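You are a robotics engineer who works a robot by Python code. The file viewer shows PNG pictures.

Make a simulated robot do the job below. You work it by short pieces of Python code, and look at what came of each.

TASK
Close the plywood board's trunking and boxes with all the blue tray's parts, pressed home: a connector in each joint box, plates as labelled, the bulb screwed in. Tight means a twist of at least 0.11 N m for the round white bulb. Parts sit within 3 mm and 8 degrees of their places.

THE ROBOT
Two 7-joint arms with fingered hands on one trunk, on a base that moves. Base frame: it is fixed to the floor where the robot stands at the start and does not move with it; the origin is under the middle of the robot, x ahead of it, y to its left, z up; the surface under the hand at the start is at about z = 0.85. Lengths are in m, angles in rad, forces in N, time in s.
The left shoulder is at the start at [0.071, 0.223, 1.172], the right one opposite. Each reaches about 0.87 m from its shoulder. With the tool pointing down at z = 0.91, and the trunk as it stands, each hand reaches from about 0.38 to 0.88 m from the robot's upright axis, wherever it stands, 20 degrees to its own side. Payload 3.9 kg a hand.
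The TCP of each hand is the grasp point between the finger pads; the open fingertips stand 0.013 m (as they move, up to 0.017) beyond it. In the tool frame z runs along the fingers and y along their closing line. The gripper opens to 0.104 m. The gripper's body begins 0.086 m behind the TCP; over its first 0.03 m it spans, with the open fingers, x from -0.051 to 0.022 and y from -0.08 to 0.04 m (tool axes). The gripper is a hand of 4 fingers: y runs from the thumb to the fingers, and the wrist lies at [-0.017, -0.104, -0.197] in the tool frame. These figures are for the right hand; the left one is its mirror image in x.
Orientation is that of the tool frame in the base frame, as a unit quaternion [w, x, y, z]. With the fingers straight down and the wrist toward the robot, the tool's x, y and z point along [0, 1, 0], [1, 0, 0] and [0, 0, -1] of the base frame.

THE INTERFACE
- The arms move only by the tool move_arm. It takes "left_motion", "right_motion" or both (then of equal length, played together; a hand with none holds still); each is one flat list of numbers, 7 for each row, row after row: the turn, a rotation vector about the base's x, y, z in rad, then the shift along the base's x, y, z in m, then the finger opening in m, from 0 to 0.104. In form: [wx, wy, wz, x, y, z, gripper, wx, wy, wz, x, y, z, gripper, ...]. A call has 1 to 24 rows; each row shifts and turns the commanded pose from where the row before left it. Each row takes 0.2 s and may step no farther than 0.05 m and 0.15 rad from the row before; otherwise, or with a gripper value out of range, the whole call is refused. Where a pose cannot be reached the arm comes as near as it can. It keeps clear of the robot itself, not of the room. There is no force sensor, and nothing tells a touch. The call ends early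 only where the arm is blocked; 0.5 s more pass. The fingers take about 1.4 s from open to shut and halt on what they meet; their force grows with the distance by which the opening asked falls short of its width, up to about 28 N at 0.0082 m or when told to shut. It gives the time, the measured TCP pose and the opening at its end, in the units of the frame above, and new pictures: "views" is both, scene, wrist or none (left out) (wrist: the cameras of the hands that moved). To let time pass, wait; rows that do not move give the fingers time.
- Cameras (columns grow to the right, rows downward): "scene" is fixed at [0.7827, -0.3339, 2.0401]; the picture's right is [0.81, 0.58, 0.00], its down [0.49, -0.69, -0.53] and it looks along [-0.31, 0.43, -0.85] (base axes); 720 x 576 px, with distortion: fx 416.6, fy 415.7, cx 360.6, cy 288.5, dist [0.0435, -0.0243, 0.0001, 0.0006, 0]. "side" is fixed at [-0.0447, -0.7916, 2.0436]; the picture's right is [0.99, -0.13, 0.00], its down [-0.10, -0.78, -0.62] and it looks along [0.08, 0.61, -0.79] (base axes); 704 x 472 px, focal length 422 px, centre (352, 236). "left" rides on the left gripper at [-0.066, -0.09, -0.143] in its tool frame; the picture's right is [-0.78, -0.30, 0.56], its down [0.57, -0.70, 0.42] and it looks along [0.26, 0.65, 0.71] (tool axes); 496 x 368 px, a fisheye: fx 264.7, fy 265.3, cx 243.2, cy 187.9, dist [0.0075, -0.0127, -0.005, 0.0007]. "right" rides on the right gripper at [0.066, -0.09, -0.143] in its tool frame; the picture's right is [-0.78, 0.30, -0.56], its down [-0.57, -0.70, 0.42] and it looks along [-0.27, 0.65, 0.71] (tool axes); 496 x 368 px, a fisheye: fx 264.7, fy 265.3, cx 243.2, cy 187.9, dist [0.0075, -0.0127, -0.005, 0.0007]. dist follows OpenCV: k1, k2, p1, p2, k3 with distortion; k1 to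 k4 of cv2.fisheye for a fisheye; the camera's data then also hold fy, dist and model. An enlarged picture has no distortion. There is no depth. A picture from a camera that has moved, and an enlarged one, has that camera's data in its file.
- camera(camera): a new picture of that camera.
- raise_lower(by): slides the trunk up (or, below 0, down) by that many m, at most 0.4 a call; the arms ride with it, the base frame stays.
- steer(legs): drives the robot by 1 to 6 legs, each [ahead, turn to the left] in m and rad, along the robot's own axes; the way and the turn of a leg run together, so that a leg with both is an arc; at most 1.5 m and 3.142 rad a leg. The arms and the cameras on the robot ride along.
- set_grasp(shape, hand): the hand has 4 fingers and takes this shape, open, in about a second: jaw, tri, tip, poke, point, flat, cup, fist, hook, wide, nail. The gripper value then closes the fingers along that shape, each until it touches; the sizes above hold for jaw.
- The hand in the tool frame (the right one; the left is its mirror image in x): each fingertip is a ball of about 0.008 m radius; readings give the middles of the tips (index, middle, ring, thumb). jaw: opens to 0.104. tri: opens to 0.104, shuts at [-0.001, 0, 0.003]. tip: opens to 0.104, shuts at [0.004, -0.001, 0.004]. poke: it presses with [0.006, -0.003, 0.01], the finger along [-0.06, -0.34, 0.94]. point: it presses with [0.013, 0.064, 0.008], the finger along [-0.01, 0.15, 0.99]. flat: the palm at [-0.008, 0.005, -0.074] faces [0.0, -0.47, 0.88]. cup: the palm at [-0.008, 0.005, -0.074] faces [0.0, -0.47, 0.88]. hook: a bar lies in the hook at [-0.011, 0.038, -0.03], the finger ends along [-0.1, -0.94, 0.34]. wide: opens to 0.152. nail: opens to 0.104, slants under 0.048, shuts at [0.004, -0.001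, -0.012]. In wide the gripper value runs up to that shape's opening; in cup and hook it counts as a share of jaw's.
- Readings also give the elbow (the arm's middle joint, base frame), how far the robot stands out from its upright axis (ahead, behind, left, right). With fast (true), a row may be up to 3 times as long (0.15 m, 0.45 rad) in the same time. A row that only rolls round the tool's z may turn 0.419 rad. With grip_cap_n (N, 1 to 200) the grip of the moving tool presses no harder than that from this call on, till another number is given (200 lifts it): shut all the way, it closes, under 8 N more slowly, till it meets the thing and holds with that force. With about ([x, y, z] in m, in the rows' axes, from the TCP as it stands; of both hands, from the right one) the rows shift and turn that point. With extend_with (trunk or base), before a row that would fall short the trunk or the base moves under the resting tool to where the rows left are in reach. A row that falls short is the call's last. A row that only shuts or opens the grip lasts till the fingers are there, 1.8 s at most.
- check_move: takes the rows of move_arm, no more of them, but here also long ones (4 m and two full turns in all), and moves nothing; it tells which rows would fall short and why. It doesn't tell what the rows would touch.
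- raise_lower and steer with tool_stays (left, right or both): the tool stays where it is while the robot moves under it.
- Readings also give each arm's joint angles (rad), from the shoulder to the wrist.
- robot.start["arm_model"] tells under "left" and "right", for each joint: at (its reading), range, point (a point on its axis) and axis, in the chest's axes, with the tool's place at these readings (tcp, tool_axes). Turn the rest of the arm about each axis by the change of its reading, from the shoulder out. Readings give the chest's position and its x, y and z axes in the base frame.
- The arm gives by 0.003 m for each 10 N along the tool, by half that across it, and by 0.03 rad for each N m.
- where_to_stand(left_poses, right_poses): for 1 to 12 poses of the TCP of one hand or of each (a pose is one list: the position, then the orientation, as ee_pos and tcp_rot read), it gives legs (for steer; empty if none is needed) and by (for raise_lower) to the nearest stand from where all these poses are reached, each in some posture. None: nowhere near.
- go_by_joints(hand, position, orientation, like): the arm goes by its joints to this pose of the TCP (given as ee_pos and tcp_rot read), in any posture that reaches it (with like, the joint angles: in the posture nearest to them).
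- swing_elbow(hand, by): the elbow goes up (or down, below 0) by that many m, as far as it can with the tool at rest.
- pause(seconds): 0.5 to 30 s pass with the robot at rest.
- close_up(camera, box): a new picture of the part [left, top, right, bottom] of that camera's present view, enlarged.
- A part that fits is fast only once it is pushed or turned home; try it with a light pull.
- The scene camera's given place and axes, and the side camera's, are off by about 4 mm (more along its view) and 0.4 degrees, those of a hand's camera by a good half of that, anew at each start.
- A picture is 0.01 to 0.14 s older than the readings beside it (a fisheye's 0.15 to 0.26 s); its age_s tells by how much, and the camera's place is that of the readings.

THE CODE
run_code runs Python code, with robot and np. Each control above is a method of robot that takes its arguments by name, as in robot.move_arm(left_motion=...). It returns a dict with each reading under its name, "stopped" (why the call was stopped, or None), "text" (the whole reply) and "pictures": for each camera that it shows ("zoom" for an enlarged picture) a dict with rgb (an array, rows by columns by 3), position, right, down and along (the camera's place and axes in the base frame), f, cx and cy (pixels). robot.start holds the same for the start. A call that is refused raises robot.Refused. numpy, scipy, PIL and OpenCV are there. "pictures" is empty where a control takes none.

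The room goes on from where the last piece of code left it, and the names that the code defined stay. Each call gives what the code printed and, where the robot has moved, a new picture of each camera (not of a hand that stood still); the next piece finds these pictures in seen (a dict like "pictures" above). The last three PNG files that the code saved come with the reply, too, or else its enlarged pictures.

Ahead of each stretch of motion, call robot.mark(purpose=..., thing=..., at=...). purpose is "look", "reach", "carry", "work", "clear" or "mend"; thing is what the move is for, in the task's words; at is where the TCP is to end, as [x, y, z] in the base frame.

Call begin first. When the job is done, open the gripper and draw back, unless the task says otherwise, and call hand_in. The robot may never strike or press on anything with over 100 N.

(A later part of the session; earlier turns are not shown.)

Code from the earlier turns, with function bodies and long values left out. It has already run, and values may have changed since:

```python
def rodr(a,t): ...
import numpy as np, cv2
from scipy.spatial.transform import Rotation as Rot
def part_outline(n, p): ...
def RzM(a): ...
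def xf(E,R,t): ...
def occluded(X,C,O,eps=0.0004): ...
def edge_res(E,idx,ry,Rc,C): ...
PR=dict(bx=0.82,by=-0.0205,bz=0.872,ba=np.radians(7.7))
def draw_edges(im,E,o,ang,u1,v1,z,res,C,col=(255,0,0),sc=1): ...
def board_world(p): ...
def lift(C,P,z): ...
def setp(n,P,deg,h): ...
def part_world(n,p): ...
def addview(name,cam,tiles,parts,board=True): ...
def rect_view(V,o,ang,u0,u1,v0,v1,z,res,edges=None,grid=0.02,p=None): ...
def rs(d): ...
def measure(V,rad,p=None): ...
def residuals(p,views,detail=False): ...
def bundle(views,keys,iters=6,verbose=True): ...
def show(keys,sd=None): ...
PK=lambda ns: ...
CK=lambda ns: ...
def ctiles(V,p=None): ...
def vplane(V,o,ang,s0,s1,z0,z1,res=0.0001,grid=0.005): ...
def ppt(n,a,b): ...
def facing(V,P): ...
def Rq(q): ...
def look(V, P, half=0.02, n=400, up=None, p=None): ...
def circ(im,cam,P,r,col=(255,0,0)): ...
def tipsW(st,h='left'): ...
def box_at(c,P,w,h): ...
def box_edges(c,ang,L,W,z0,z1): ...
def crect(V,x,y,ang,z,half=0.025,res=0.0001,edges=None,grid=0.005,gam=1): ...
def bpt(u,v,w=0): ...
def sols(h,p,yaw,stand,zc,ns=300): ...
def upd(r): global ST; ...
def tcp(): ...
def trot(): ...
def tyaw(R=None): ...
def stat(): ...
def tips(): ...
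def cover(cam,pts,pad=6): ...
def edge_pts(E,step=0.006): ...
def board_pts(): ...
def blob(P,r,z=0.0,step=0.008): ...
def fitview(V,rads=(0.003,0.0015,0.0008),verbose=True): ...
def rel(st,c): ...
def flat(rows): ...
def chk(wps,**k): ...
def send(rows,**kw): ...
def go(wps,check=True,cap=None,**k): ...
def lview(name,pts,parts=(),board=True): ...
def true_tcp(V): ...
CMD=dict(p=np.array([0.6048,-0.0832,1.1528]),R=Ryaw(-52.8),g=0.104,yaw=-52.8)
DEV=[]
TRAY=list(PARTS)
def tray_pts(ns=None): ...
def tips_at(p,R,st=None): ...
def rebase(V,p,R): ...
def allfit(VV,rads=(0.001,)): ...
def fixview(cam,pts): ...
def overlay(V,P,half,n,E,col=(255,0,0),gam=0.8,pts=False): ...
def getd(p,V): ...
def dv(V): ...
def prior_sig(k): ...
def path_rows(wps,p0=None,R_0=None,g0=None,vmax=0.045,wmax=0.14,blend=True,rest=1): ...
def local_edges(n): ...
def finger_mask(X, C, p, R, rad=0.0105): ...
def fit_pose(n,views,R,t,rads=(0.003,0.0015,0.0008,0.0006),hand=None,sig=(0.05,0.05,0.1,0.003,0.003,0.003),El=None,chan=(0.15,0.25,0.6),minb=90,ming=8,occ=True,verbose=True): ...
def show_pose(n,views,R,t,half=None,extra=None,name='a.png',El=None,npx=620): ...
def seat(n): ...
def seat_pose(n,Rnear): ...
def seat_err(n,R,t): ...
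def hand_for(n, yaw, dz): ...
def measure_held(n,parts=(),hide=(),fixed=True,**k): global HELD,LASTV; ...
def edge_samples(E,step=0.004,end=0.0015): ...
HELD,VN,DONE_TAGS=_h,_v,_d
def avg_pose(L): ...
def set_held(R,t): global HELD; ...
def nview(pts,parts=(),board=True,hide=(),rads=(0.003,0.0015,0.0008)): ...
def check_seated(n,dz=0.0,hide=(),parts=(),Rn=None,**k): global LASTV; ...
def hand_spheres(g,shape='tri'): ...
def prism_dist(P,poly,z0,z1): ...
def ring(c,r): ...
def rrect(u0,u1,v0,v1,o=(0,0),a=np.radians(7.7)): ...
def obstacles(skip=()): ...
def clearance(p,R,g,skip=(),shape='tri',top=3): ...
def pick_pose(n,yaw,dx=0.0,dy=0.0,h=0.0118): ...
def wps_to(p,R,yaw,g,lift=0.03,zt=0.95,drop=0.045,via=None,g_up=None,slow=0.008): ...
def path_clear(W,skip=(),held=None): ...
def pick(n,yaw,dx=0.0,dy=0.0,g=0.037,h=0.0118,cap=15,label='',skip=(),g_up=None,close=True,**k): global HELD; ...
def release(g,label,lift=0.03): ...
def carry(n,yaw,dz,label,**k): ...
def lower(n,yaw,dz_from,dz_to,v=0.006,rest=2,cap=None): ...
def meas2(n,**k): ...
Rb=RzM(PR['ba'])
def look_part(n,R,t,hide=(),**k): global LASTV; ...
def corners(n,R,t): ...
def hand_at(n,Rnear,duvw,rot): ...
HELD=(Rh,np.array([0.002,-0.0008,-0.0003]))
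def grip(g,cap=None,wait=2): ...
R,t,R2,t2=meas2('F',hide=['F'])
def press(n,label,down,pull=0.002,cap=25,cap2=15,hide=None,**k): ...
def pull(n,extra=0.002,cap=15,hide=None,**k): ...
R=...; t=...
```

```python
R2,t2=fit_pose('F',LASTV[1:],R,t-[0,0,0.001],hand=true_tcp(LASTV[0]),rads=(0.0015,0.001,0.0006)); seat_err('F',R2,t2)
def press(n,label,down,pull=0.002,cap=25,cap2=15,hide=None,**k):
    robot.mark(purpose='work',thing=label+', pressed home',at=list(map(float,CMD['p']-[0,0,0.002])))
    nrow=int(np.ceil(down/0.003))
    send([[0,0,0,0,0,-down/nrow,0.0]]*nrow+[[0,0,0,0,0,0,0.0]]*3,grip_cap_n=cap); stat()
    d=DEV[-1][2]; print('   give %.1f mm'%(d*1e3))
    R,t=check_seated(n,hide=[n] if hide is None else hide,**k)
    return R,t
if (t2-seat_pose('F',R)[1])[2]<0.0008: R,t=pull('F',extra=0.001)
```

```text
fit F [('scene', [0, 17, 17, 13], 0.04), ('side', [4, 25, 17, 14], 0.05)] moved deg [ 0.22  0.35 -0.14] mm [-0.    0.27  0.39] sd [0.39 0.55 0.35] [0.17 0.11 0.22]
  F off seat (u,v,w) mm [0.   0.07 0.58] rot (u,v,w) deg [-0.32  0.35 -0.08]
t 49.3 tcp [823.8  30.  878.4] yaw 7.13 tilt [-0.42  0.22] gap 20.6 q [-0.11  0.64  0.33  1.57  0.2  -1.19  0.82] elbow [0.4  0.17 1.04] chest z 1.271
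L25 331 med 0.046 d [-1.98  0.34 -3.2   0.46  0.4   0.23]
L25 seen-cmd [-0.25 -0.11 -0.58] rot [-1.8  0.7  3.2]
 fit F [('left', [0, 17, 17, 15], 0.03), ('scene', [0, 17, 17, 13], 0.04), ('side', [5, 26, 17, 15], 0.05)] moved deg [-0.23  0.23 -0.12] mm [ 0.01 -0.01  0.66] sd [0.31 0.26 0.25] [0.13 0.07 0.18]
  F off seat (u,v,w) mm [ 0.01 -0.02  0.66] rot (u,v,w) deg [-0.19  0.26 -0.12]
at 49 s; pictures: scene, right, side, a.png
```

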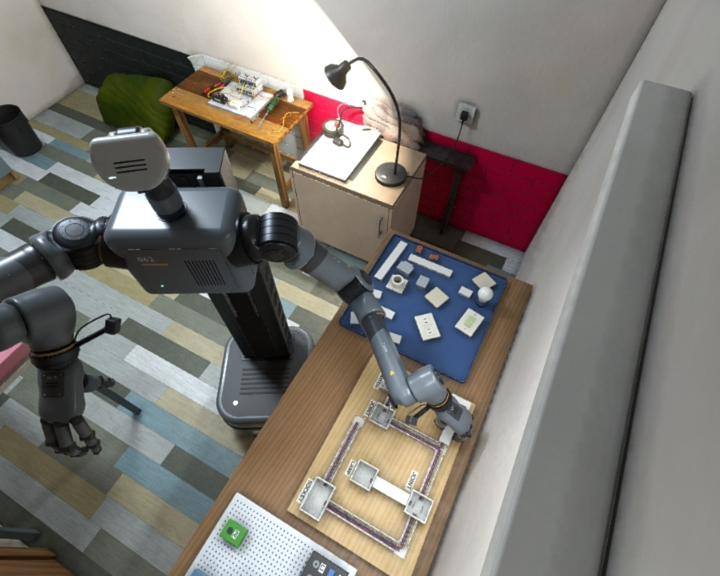

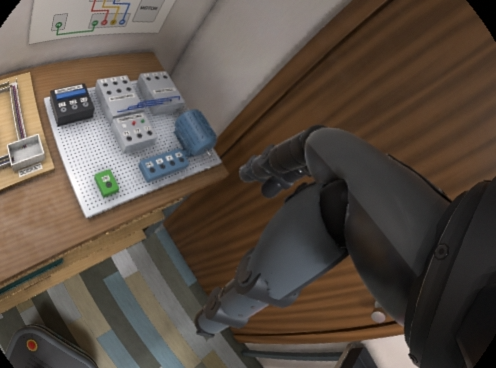

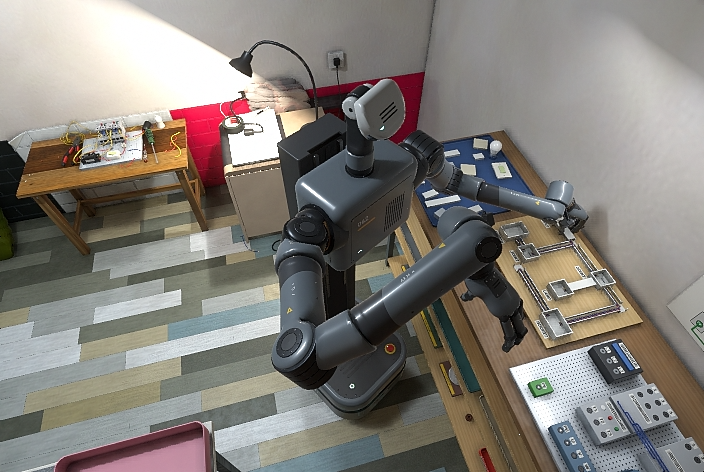

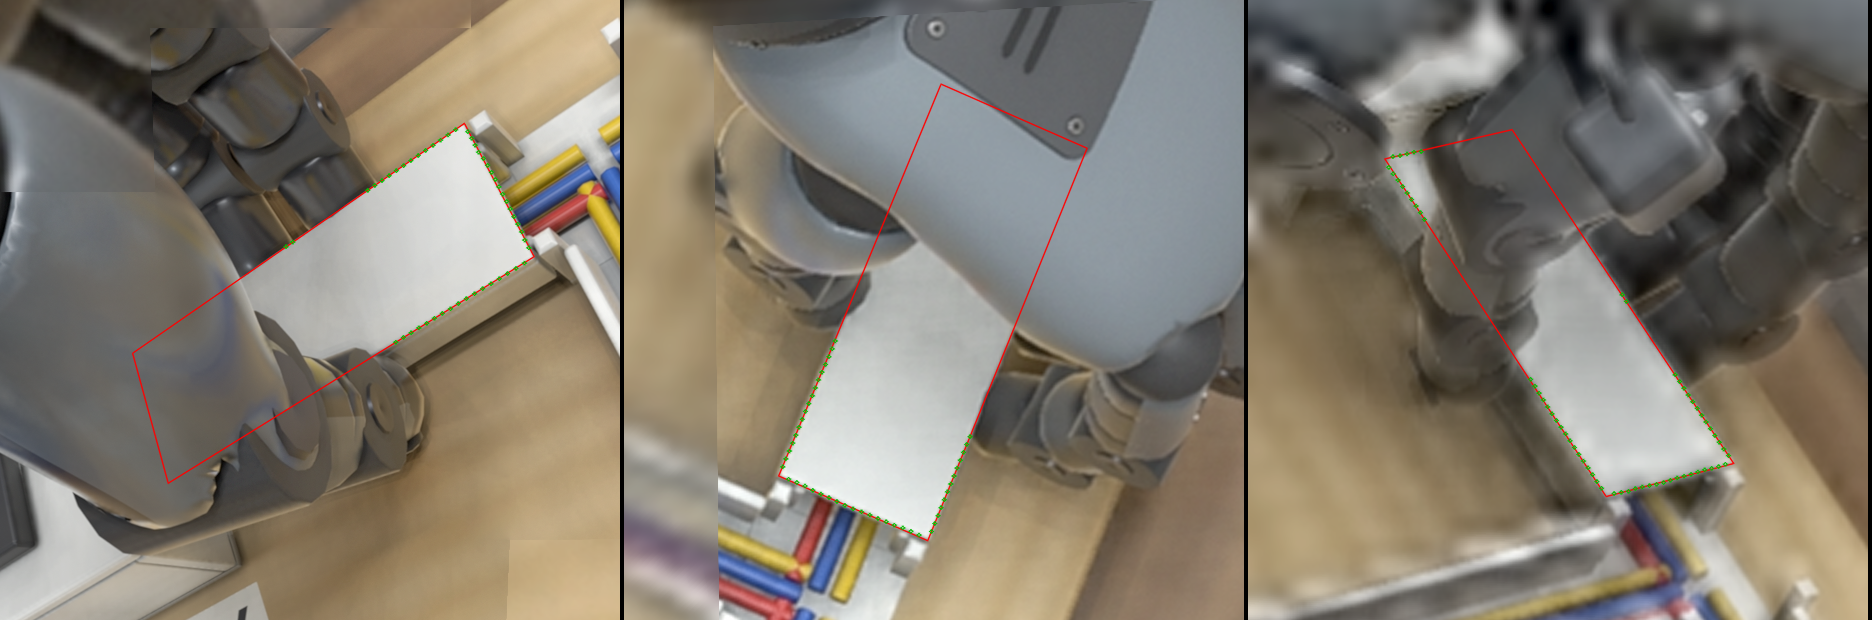

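```python
R,t=pull('F',extra=0.0025)
DONE_TAGS.append('F')
yC=np.degrees(PR['C.a'])-90
p,R=pick_pose('C',yC,0.004,0,0.0127); W=wps_to(p,R,yC,0.037); path_clear(W,['C']); print(chk(W))
```

```text
t 50.2 tcp [823.9  30.  878.7] yaw 7.13 tilt [-0.42  0.22] gap 20.5 q [-0.11  0.64  0.33  1.57  0.2  -1.19  0.82] elbow [0.4  0.17 1.04] chest z 1.271
L26 332 med 0.048 d [-1.9   0.98 -2.64  1.28  1.1   1.52]
L26 seen-cmd [-0.18 -0.   -2.26] rot [-2.   1.1  2.5]
 fit F [('left', [0, 17, 17, 15], 0.03), ('scene', [0, 17, 17, 13], 0.04), ('side', [5, 24, 17, 15], 0.06)] moved deg [-0.26  0.15 -0.16] mm [ 0.03 -0.02  0.66] sd [0.32 0.26 0.25] [0.13 0.07 0.18]
  F off seat (u,v,w) mm [ 0.02 -0.03  0.66] rot (u,v,w) deg [-0.24  0.19 -0.16]
rows 20 6:runF 20 31 34 42 52 53 52 60 71 73 74 74 65 37 18 9:G 5:G 4:G 4:G
True
at 50 s; pictures: scene, side, a.png
```

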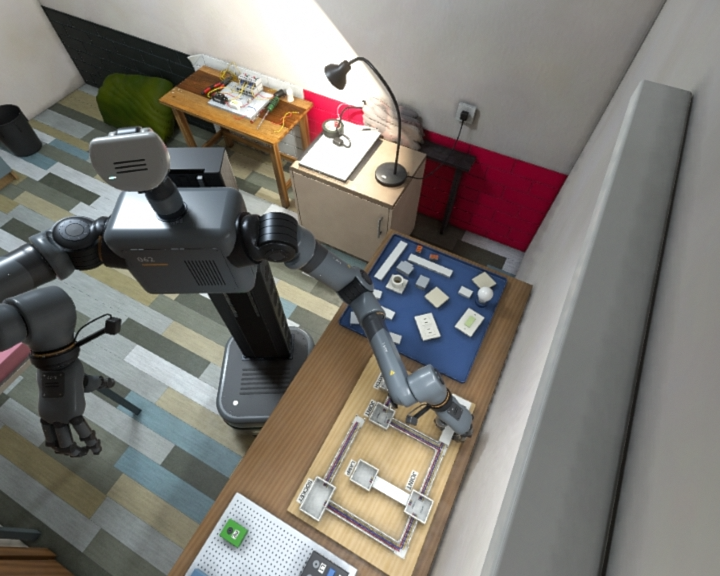

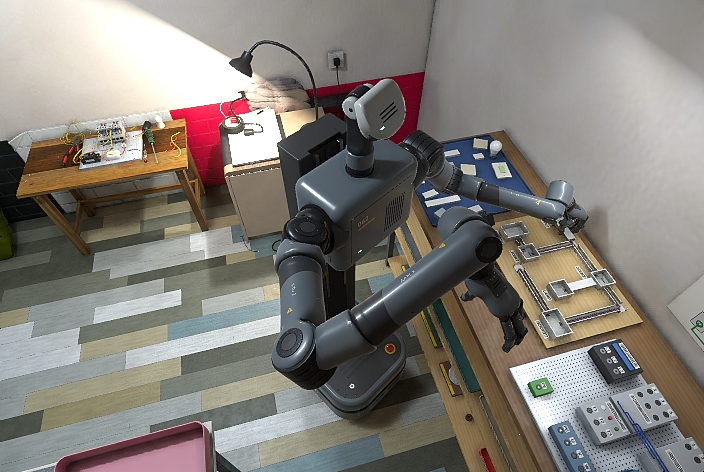

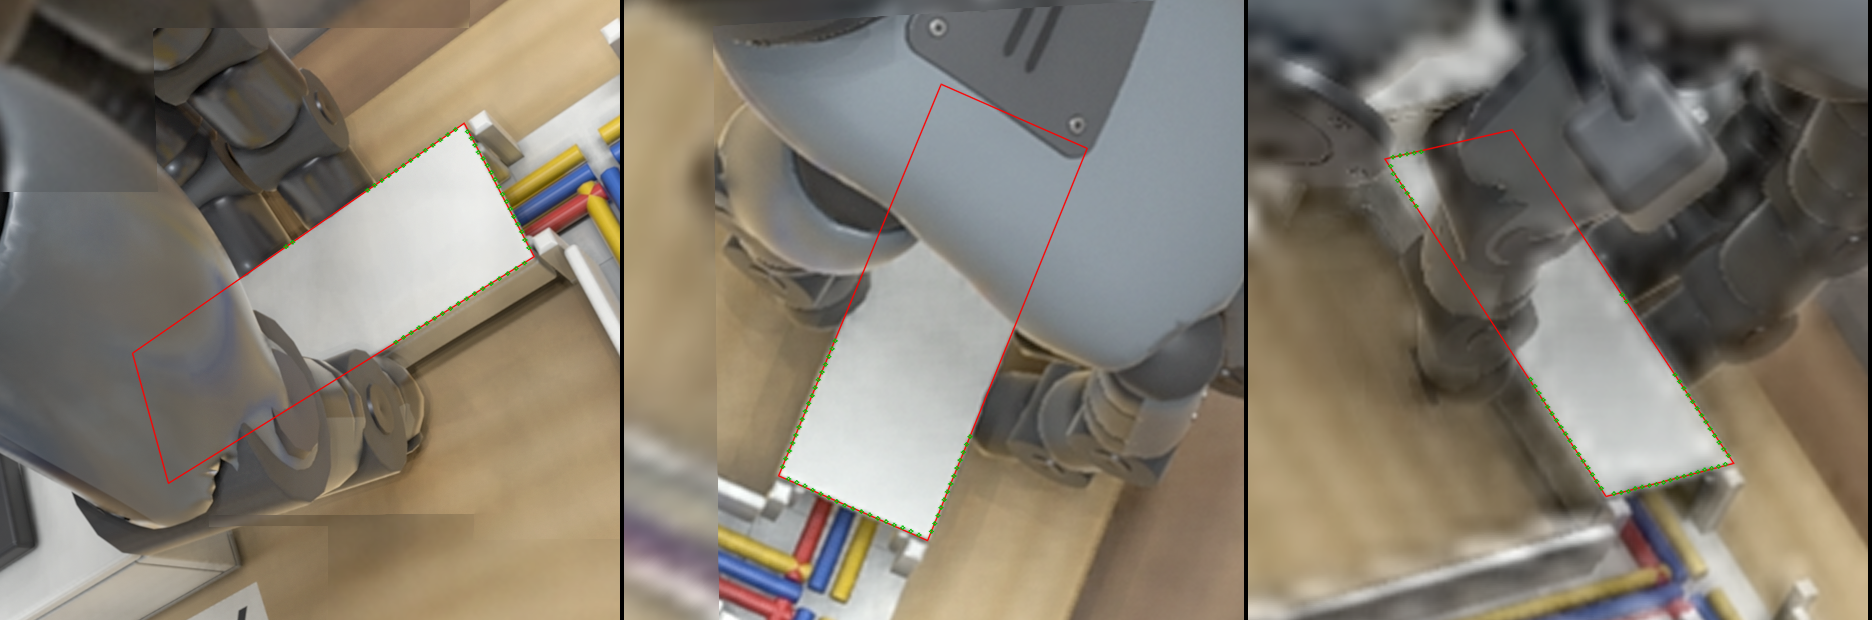

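```python
def carry(n,yaw,dz,label,off=(0,0),**k):
    p,R=hand_for(n,yaw,dz); p=p+RzM(PR['ba'])@np.array([off[0],off[1],0]); k.setdefault('drop',0.035); W=wps_to(p,R,yaw,0.0,**k)
    path_clear(W,held=n)
    if not chk(W): raise RuntimeError('not in reach')
    robot.mark(purpose='carry',thing=label,at=[float(v) for v in hand_for(n,yaw,0)[0]])
    go(W,check=False,rest=2)
def held_quick(n,parts=(),board=False,**k):
    # the part in the hand while it still lies in the tray
    global HELD,LASTV
    Rh,th=HELD; t=CMD['p']+CMD['R']@th; R=CMD['R']@Rh; pe=edge_pts(xf(local_edges(n),R,t))
    V=nview(np.concatenate([tray_pts(),pe,blob(t,0.02)]+([board_pts()] if board else [])),parts,board=board)
    p,Rt=true_tcp(V); LASTV=[V,fixview('scene',pe),fixview('side',pe)]
    k.setdefault('chan',(0.5,0.4,0.1))
    R,t=fit_pose(n,LASTV,R,t,hand=(p,Rt),sig=(0.01,0.01,0.1,0.003,0.003,0.001),**k); show_pose(n,LASTV,R,t,name='b.png',El=k.get('El'))
    HELD=(Rt.T@R,Rt.T@(t-p)); print('  in hand',(HELD[1]*1e3).round(2),'tilt deg',np.degrees(np.arcsin(HELD[0][:2,2])).round(2))
release(0.037,'76 mm trunking lid')
pick('C',yC,dx=0.004,h=0.0124,cap=12,label='133 mm trunking lid')
held_quick('C',['G','D','elbowP'])
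```

```text
rows 20 6:runF 20 31 34 42 52 53 52 60 71 73 74 74 65 37 17 9:G 5:G 3:G 3:G
t 56.1 tcp [438.7 239.  868.3] yaw -82.32 tilt [0.11 0.01] gap 34.8 q [-1.05  0.05  0.94  2.18  1.51 -1.52 -1.48] elbow [0.1  0.26 1.11] chest z 1.270
   read-cmd [-0.3  0.3  1.8] dyaw -0.03
t 57.2 tcp [440.3 238.3 867.6] yaw -82.32 tilt [0. 0.] gap 20.2 q [-1.04  0.05  0.94  2.18  1.52 -1.52 -1.47] elbow [0.1  0.26 1.11] chest z 1.270
tips [[-8.1, 18.6, 4.7], [10.6, 18.2, 4.9], [30.3, -7.0, -56.3], [0.2, -21.3, 2.7]]
L27 62 med 0.097 d [ 2.07 -0.95 -1.13 -1.09 -1.28  0.3 ]
L27 seen-cmd [ 0.38 -1.38  0.93] rot [-2.5  0.3  0.1]
 fit C [('left', [0, 40, 17, 36], 0.07), ('scene', [17, 38, 2, 43], 0.04), ('side', [8, 40, 16, 40], 0.04)] moved deg [ 0.6  -0.32  0.49] mm [ 0.3  -0.85 -0.53] sd [0.17 0.09 0.06] [0.05 0.04 0.07]
  in hand [-4.   -1.35  3.86] tilt deg [-0.43  0.69]
at 57 s; pictures: scene, left, side, b.png
```

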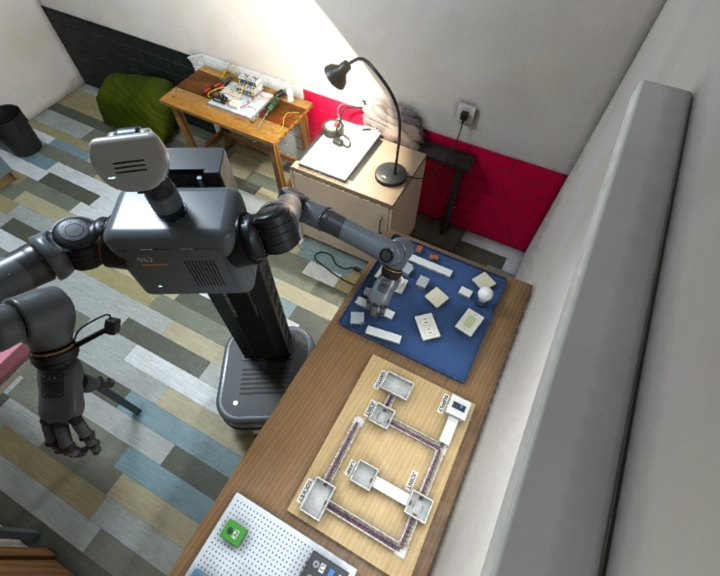

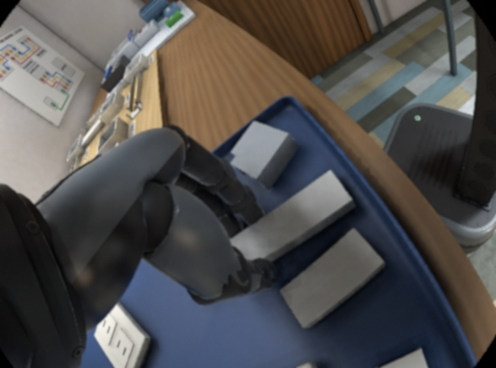

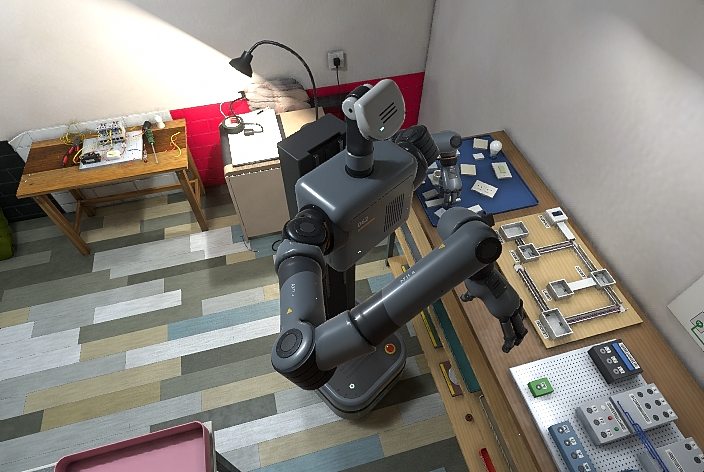

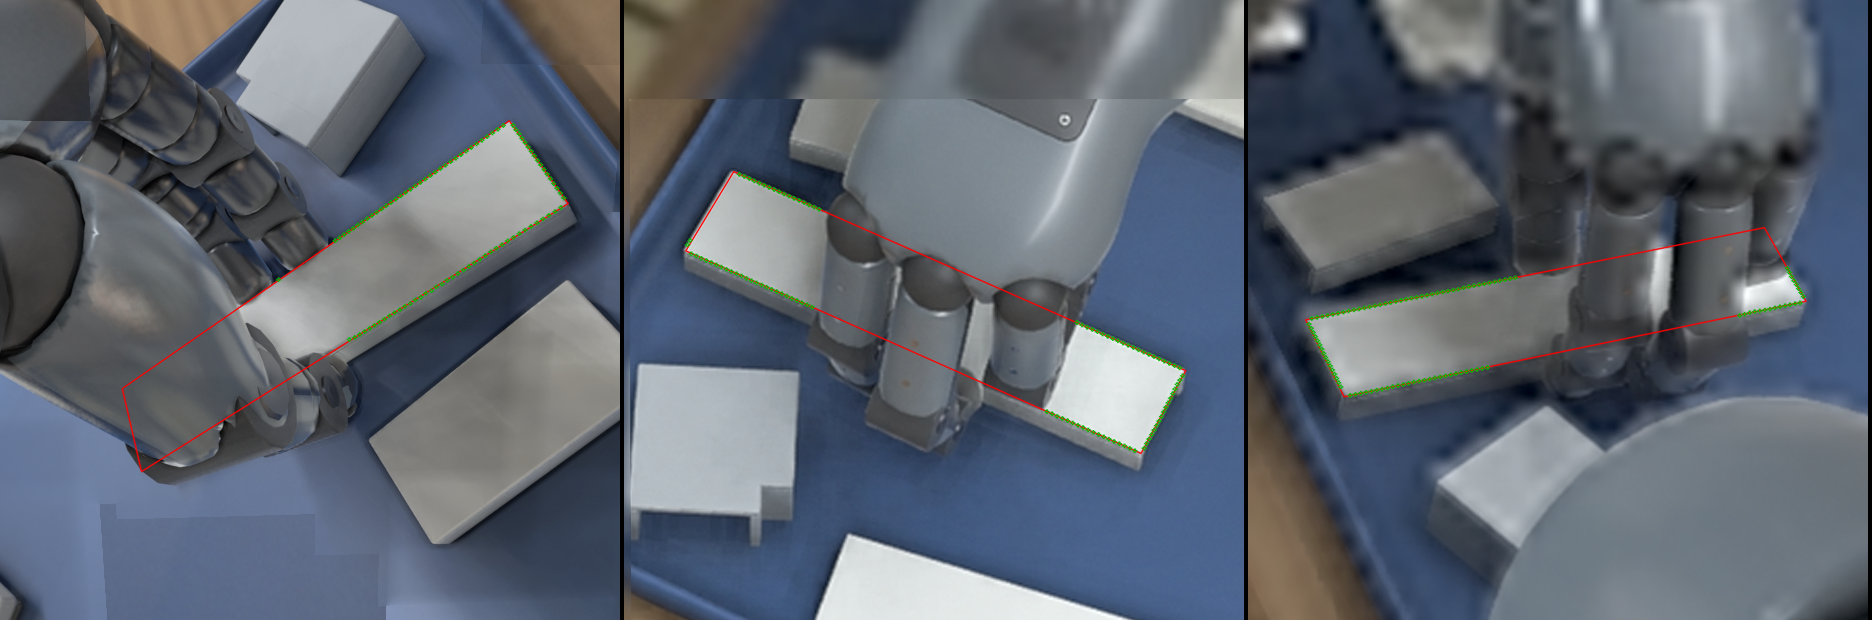

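```python
HELD=(Rot.from_rotvec([0,0,0]).as_matrix()@HELD[0],HELD[1])
carry('C',-82.3,0.0135,'133 mm trunking lid',off=(0.004,0))
R,t,R2,t2=meas2('C',hide=['C']); corners('C',R,t); tips()
```

```text
rows 17 8:rim 17 35 58 63 70 57 46 46 46 45 36 19 6:J1 5:J1 3:runC 3:runC
t 61.0 tcp [754.8 -30.8 896.5] yaw -82.77 tilt [-0.6   0.42] gap 19.6 q [-0.1   0.78  0.47  1.55  1.27 -1.37 -0.9 ] elbow [0.43 0.19 1.07] chest z 1.270
   read-cmd [-1.   1.7 -0.4] dyaw 0.01
L28 598 med 0.057 d [-0.8   3.31 -1.07  1.42  1.15 -0.49]
L28 seen-cmd [-0.77  1.45 -0.93] rot [ 1.9  3.  -0.2]
 fit C [('left', [0, 34, 17, 31], 0.05), ('scene', [15, 37, 17, 41], 0.12), ('side', [0, 52, 17, 33], 0.13)] moved deg [-0.44  0.34  0.53] mm [-0.13 -0.41  0.93] sd [0.19 0.12 0.05] [0.05 0.04 0.09]
  in hand [-4.77 -2.51  3.84] tilt deg [0.12 0.43]
  C off seat (u,v,w) mm [ 3.24  1.16 13.51] rot (u,v,w) deg [-0.26  0.55  0.52]
  C off seat (u,v,w) mm [ 3.09  1.25 13.32] rot (u,v,w) deg [-1.11  0.51  0.48]
[[-11.3, -12.0, 28.7], [-11.5, 15.5, 28.6], [-145.2, 14.3, 29.9], [-145.0, -13.2, 30.0]]
[[-11.3, -12.1, 18.7], [-11.6, 15.5, 18.6], [-145.3, 14.3, 19.9], [-145.1, -13.3, 20.0]]
tips [[-8.8, 18.2, 4.9], [11.0, 18.7, 5.0], [30.6, -5.3, -63.8], [0.2, -21.3, 2.7]]
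at 61 s; pictures: scene, left, side, a.png
```

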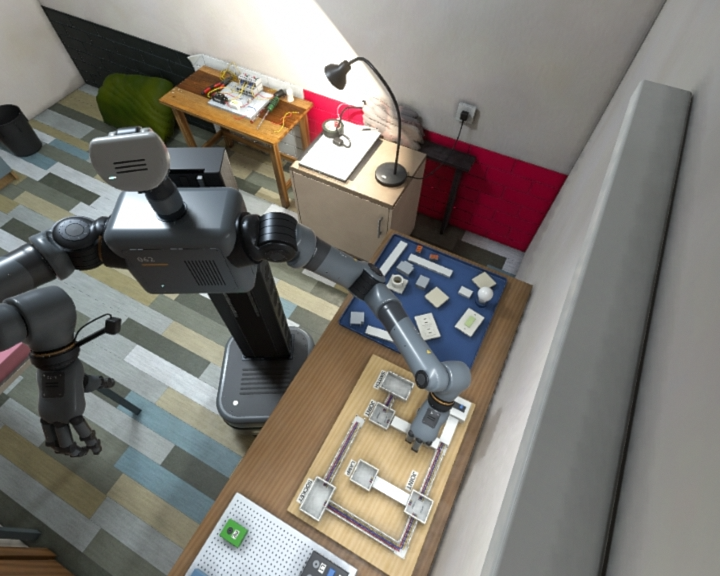

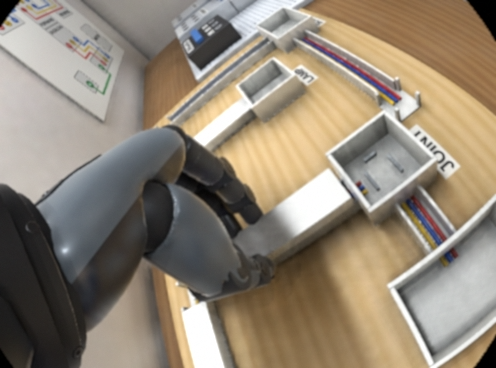

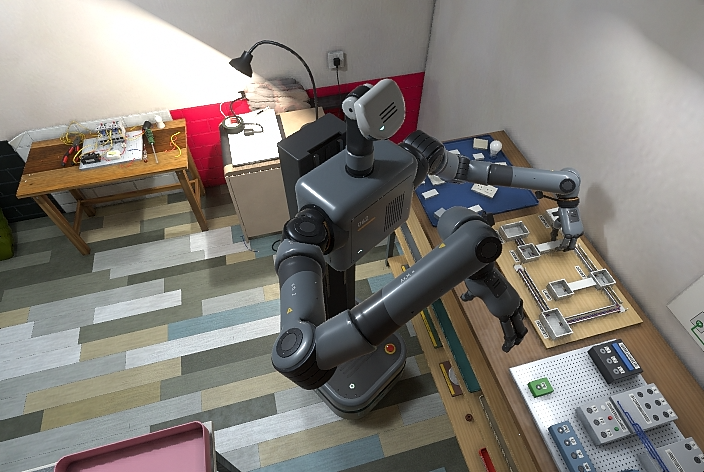

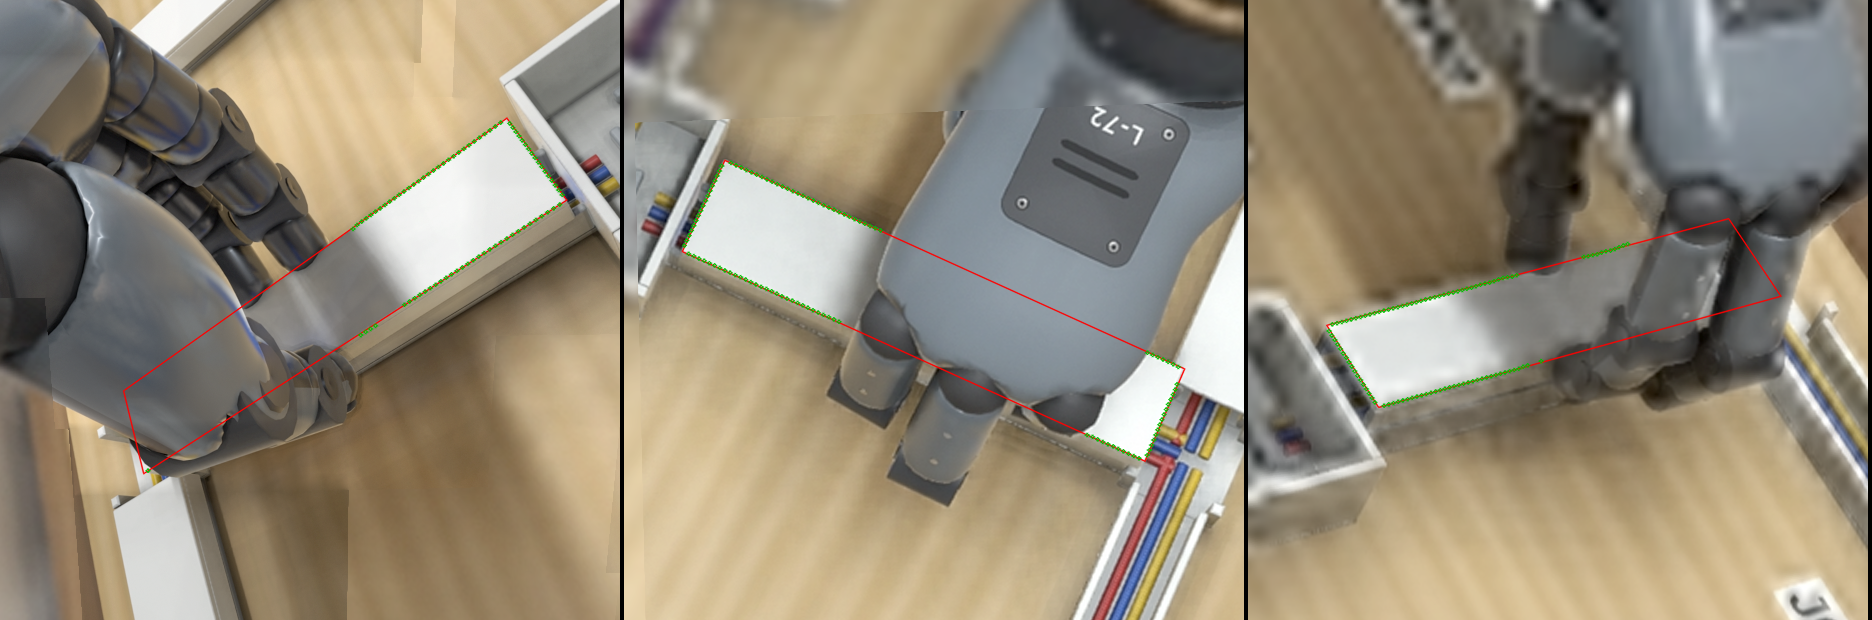

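```python
def set_held_true(R,t,keep=0.3):
    global HELD
    p,Rt=true_tcp(LASTV[0]); p=p+(CMD['p']-p)*keep
    Rt=Rot.from_rotvec(Rot.from_matrix(CMD['R']@Rt.T).as_rotvec()*keep).as_matrix()@Rt
    HELD=(Rt.T@R,Rt.T@(t-p))
def worst(n,R,t):
    # largest sideways error of the bottom corners, mm
    o,h=part_outline(n,PR); Rs,ts=seat_pose(n,R); Rb=RzM(PR['ba'])
    e=np.array([Rb.T@(t+R@[a,b,-h]-ts-Rs@[a,b,-h]) for a,b in o])*1e3
    print('  bottom corner errors u %.2f..%.2f v %.2f..%.2f w %.1f..%.1f'%(e[:,0].min(),e[:,0].max(),e[:,1].min(),e[:,1].max(),e[:,2].min(),e[:,2].max())); return np.abs(e[:,:2]).max()
def centre(n,yaw,dz,off=(0,0),v=0.003):
    p,R=hand_for(n,yaw,dz); go([(p+RzM(PR['ba'])@[off[0],off[1],0],R,0.0,v)],rest=2,blend=False)
def straight_down(d,v=0.003,rest=2,cap=None,shift=(0,0,0)):
    n=int(np.ceil(d/v)); s=np.array(shift,float)
    rows=[[0,0,0,0,0,-d/n,CMD['g']] for _ in range(n)]; rows[0][3:6]=list(np.array(rows[0][3:6])+s)
    send(rows+[[0,0,0,0,0,0,CMD['g']]]*rest,**({} if cap is None else dict(grip_cap_n=cap))); stat(); print('   read-cmd',(DEV[-1]*1e3).round(1))
set_held_true(R,t); centre('C',-82.3,0.012)
R,t=measure_held('C',hide=['C']); seat_err('C',R,t); worst('C',R,t)
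```

```text
t 61.9 tcp [751.  -32.1 893.7] yaw -83.35 tilt [-0.23 -0.01] gap 19.6 q [-0.12  0.77  0.46  1.57  1.26 -1.37 -0.9 ] elbow [0.42 0.19 1.07] chest z 1.270
   read-cmd [-1.2  1.  -1. ] dyaw -0.03
L29 598 med 0.062 d [ 0.48  1.21 -0.4   1.24  0.46 -0.76]
L29 seen-cmd [-1.04  1.07 -0.34] rot [ 0.1  1.3 -0.5]
 fit C [('left', [0, 33, 17, 30], 0.02), ('scene', [17, 38, 17, 43], 0.1), ('side', [0, 51, 17, 34], 0.1)] moved deg [-0.37 -0.07  0.  ] mm [ 0.49 -0.71 -0.14] sd [0.19 0.12 0.05] [0.04 0.04 0.1 ]
  in hand [-4.86 -1.85  3.68] tilt deg [ 0.05 -0.02]
  C off seat (u,v,w) mm [-0.49  0.43 11.52] rot (u,v,w) deg [-0.36  0.06 -0.03]
  bottom corner errors u -0.51..-0.49 v 0.34..0.41 w 11.4..11.7
at 62 s; pictures: scene, left, side, a.png
```

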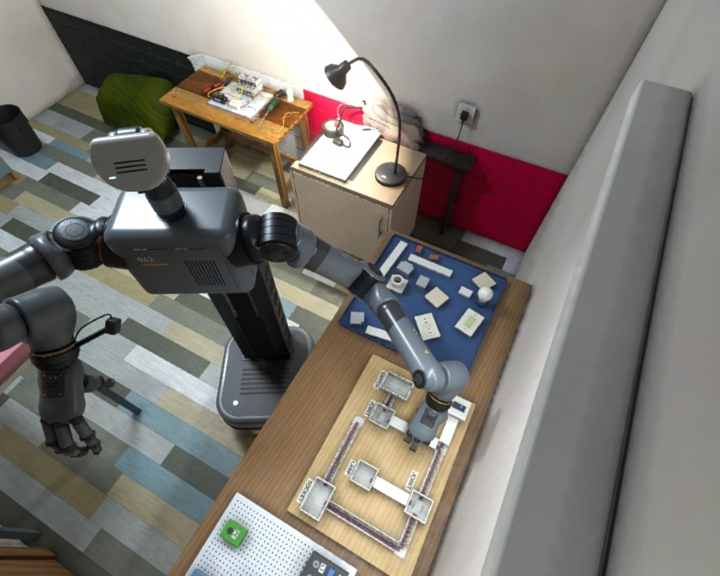

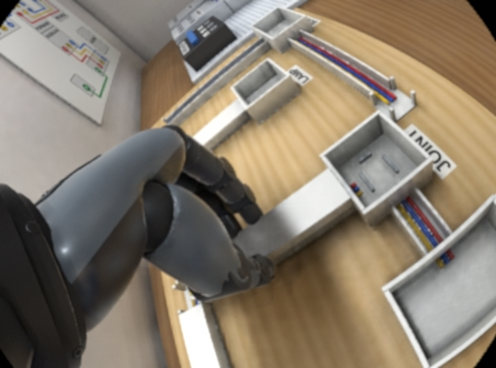

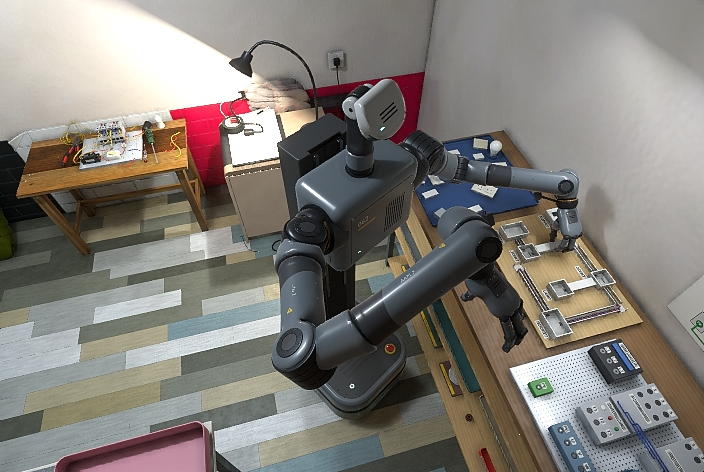

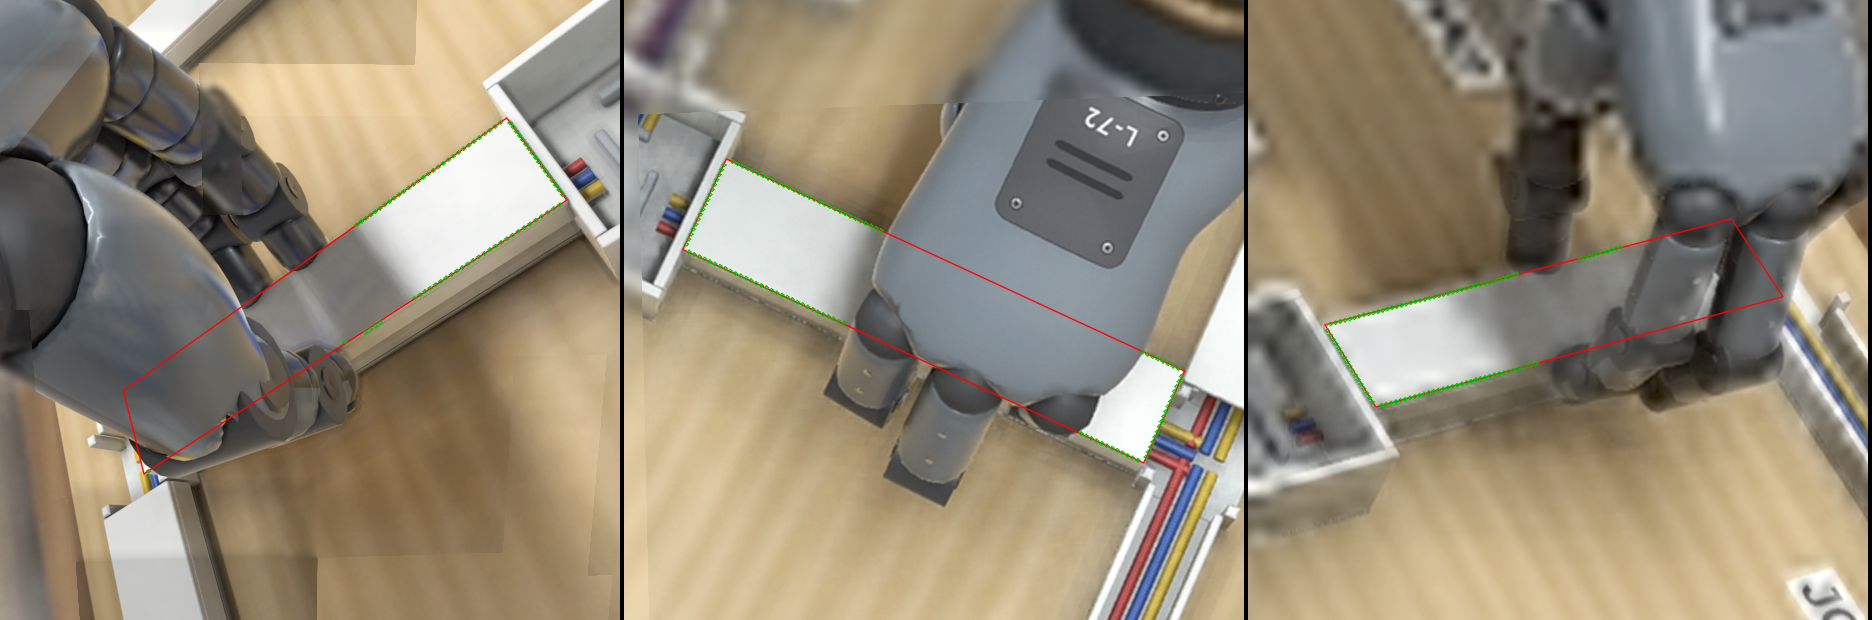

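```python
def dz_of(n,R,t): return (t-seat_pose(n,R)[1])[2]
def finish(n,label,R,t,give=0.0105,hide=None,ok=0.0009,**k):
    # from the catch: press, then a light pull
    R,t=press(n,label,dz_of(n,R,t)-0.0015+give,hide=hide,**k)
    if dz_of(n,R,t)<ok: R,t=pull(n,extra=0.002,hide=hide,**k)
    else: print('NOT HOME')
    return R,t
straight_down(0.009,shift=Rb@[0.0002,-0.0003,0])
R,t=measure_held('C',hide=['C']); seat_err('C',R,t); worst('C',R,t)
if dz_of('C',R,t)<0.004: R,t=finish('C','133 mm trunking lid',R,t)
```

```text
t 63.2 tcp [752.6 -32.2 885. ] yaw -83.35 tilt [-0.23 -0.01] gap 20.0 q [-0.11  0.76  0.45  1.55  1.26 -1.35 -0.92] elbow [0.42 0.19 1.07] chest z 1.270
   read-cmd [ 0.2  1.2 -0.7]
L30 604 med 0.059 d [ 0.74  1.97 -1.26  1.31  0.99 -0.78]
L30 seen-cmd [-0.84  1.5  -0.59] rot [-0.1  2.4 -0.4]
 fit C [('left', [0, 41, 7, 32], 0.05), ('scene', [8, 39, 17, 42], 0.05), ('side', [0, 50, 0, 32], 0.08)] moved deg [0.06 0.6  0.09] mm [ 1.02 -1.46 -0.14] sd [0.19 0.14 0.05] [0.08 0.04 0.1 ]
  in hand [-4.68 -1.87  4.41] tilt deg [0.78 0.12]
  C off seat (u,v,w) mm [-0.12  0.15  1.8 ] rot (u,v,w) deg [-0.2   0.78  0.04]
  bottom corner errors u -0.27..-0.24 v 0.07..0.16 w 0.8..2.8
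t 64.6 tcp [750.6 -31.8 882.1] yaw -83.12 tilt [-0.44 -0.37] gap 19.0 q [-0.11  0.76  0.44  1.53  1.25 -1.34 -0.93] elbow [0.42 0.19 1.07] chest z 1.270
   give 7.2 mm
L31 610 med 0.061 d [ 0.45 -5.64 -0.23 -2.81 -2.53 -5.47]
L31 seen-cmd [-0.83  0.87  6.53] rot [-3.2 -4.1  2.3]
 fit C [('left', [0, 42, 17, 36], 0.06), ('scene', [11, 38, 17, 42], 0.07), ('side', [0, 47, 0, 27], 0.05)] moved deg [-0.    0.2  -0.04] mm [0.36 0.15 0.49] sd [0.18 0.12 0.05] [0.05 0.04 0.09]
  C off seat (u,v,w) mm [0.37 0.1  0.49] rot (u,v,w) deg [ 0.02  0.2  -0.04]
t 65.8 tcp [751.4 -32.8 883.3] yaw -83.46 tilt [-0.24  0.1 ] gap 19.9 q [-0.11  0.76  0.45  1.54  1.26 -1.35 -0.92] elbow [0.42 0.19 1.07] chest z 1.270
L32 606 med 0.066 d [ 1.1   1.23 -1.23  1.    0.54 -0.63]
L32 seen-cmd [-0.76  1.   -0.34] rot [-0.7  1.9 -0.3]
 fit C [('left', [1, 41, 17, 32], 0.07), ('scene', [10, 38, 17, 42], 0.06), ('side', [0, 48, 0, 31], 0.04)] moved deg [0.   0.24 0.01] mm [0.37 0.16 0.47] sd [0.19 0.12 0.05] [0.05 0.04 0.08]
  C off seat (u,v,w) mm [0.38 0.11 0.47] rot (u,v,w) deg [0.03 0.24 0.01]
at 66 s; pictures: scene, left, side, a.png
```

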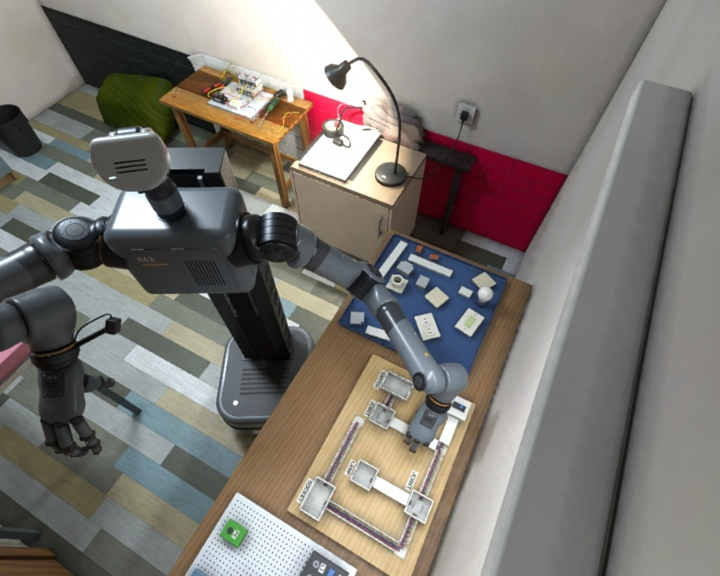

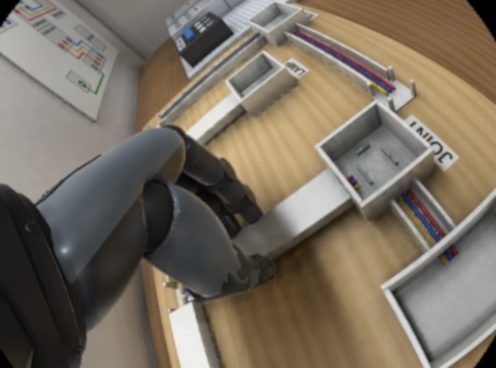

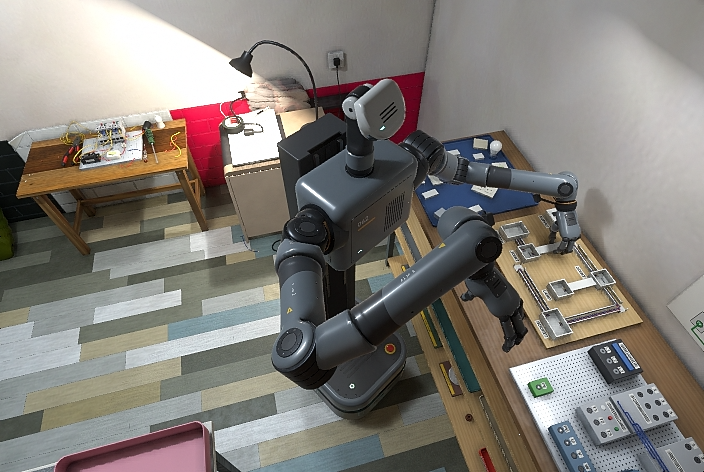

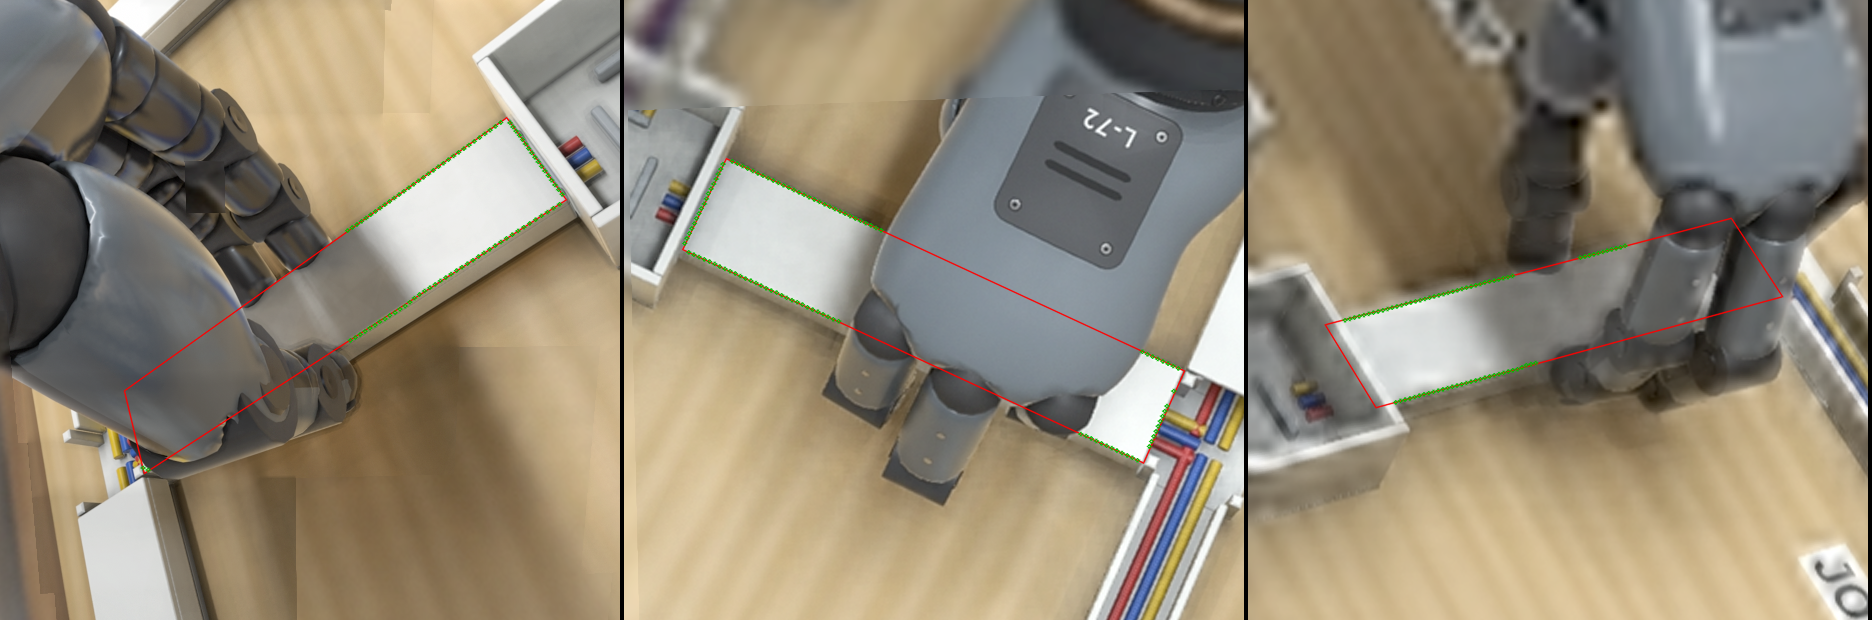

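```python
DONE_TAGS.append('C')
def Rx(a): return rodr(np.array([1.,0,0]),np.radians(a))
def pick(n,yaw,dx=0.0,dy=0.0,g=0.037,h=0.0116,cap=12,label='',skip=(),g_up=None,close=True,tilt=-3,**k):
    global HELD
    p,R=pick_pose(n,yaw,dx,dy,h); R=R@Rx(tilt); W=wps_to(p,R,yaw,g,g_up=g_up,**k)
    path_clear(W,[n]+list(skip))
    if not chk(W): raise RuntimeError('not in reach')
    robot.mark(purpose='reach',thing=label,at=[float(v) for v in p])
    go(W,check=False,rest=0 if close else 2)
    t=ppt(n,0,0); t[2]=PR['tz']+part_outline(n,PR)[1]
    th=R.T@(t-p); th[1]=-0.0012; HELD=(R.T@RzM(PR[n+'.a']),th)
    if close:
        grip(0.0,cap); TRAY.remove(n)
yG=np.degrees(PR['G.a'])-90
p,R=pick_pose('G',yG,0,0,0.0116); print(clearance(p,R@Rx(-3),0.037,['G']))
release(0.037,'133 mm trunking lid')
pick('G',yG,dx=0.0,label='58 mm trunking lid')
held_quick('G',['elbowP','A','lampP'])
```

```text
[(19.0, 'A'), (26.4, 'lampP'), (29.3, 'rim')]
rows 18 7:runC 23 44 50 49 49 49 62 73 74 73 62 49 33 24 21 19 19
t 71.1 tcp [396.6 280.  868.1] yaw -72.50 tilt [-2.68 -0.64] gap 36.6 q [-1.16 -0.04  0.99  2.12  1.65 -1.46 -1.55] elbow [0.07 0.25 1.14] chest z 1.271
   read-cmd [-0.5 -0.8  2.4] dyaw 0.08
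t 72.9 tcp [395.6 283.8 868.4] yaw -72.39 tilt [-2.34 -0.59] gap 20.9 q [-1.16 -0.04  0.99  2.12  1.65 -1.46 -1.54] elbow [0.07 0.25 1.14] chest z 1.269
tips [[-8.4, 15.6, 5.0], [11.6, 15.0, 3.5], [30.1, -5.7, -62.7], [0.1, -25.0, 2.7]]
L33 59 med 0.101 d [ 1.52  0.8  -0.05  0.09  0.84 -1.82]
L33 seen-cmd [-0.61  1.74  0.8 ] rot [-1.   0.7 -1.2]
 fit G [('left', [0, 0, 14, 0], 0.09), ('scene', [6, 0, 0, 5], 0.08), ('side', [0, 0, 9, 0], 0.09)] moved deg [-0.04  0.08  4.3 ] mm [ 0.36 -0.76  0.52] sd [0.57 0.55 0.65] [0.21 0.49 0.41]
  in hand [0.19 1.45 2.02] tilt deg [0.03 3.03]
at 73 s; pictures: scene, left, side, b.png
```

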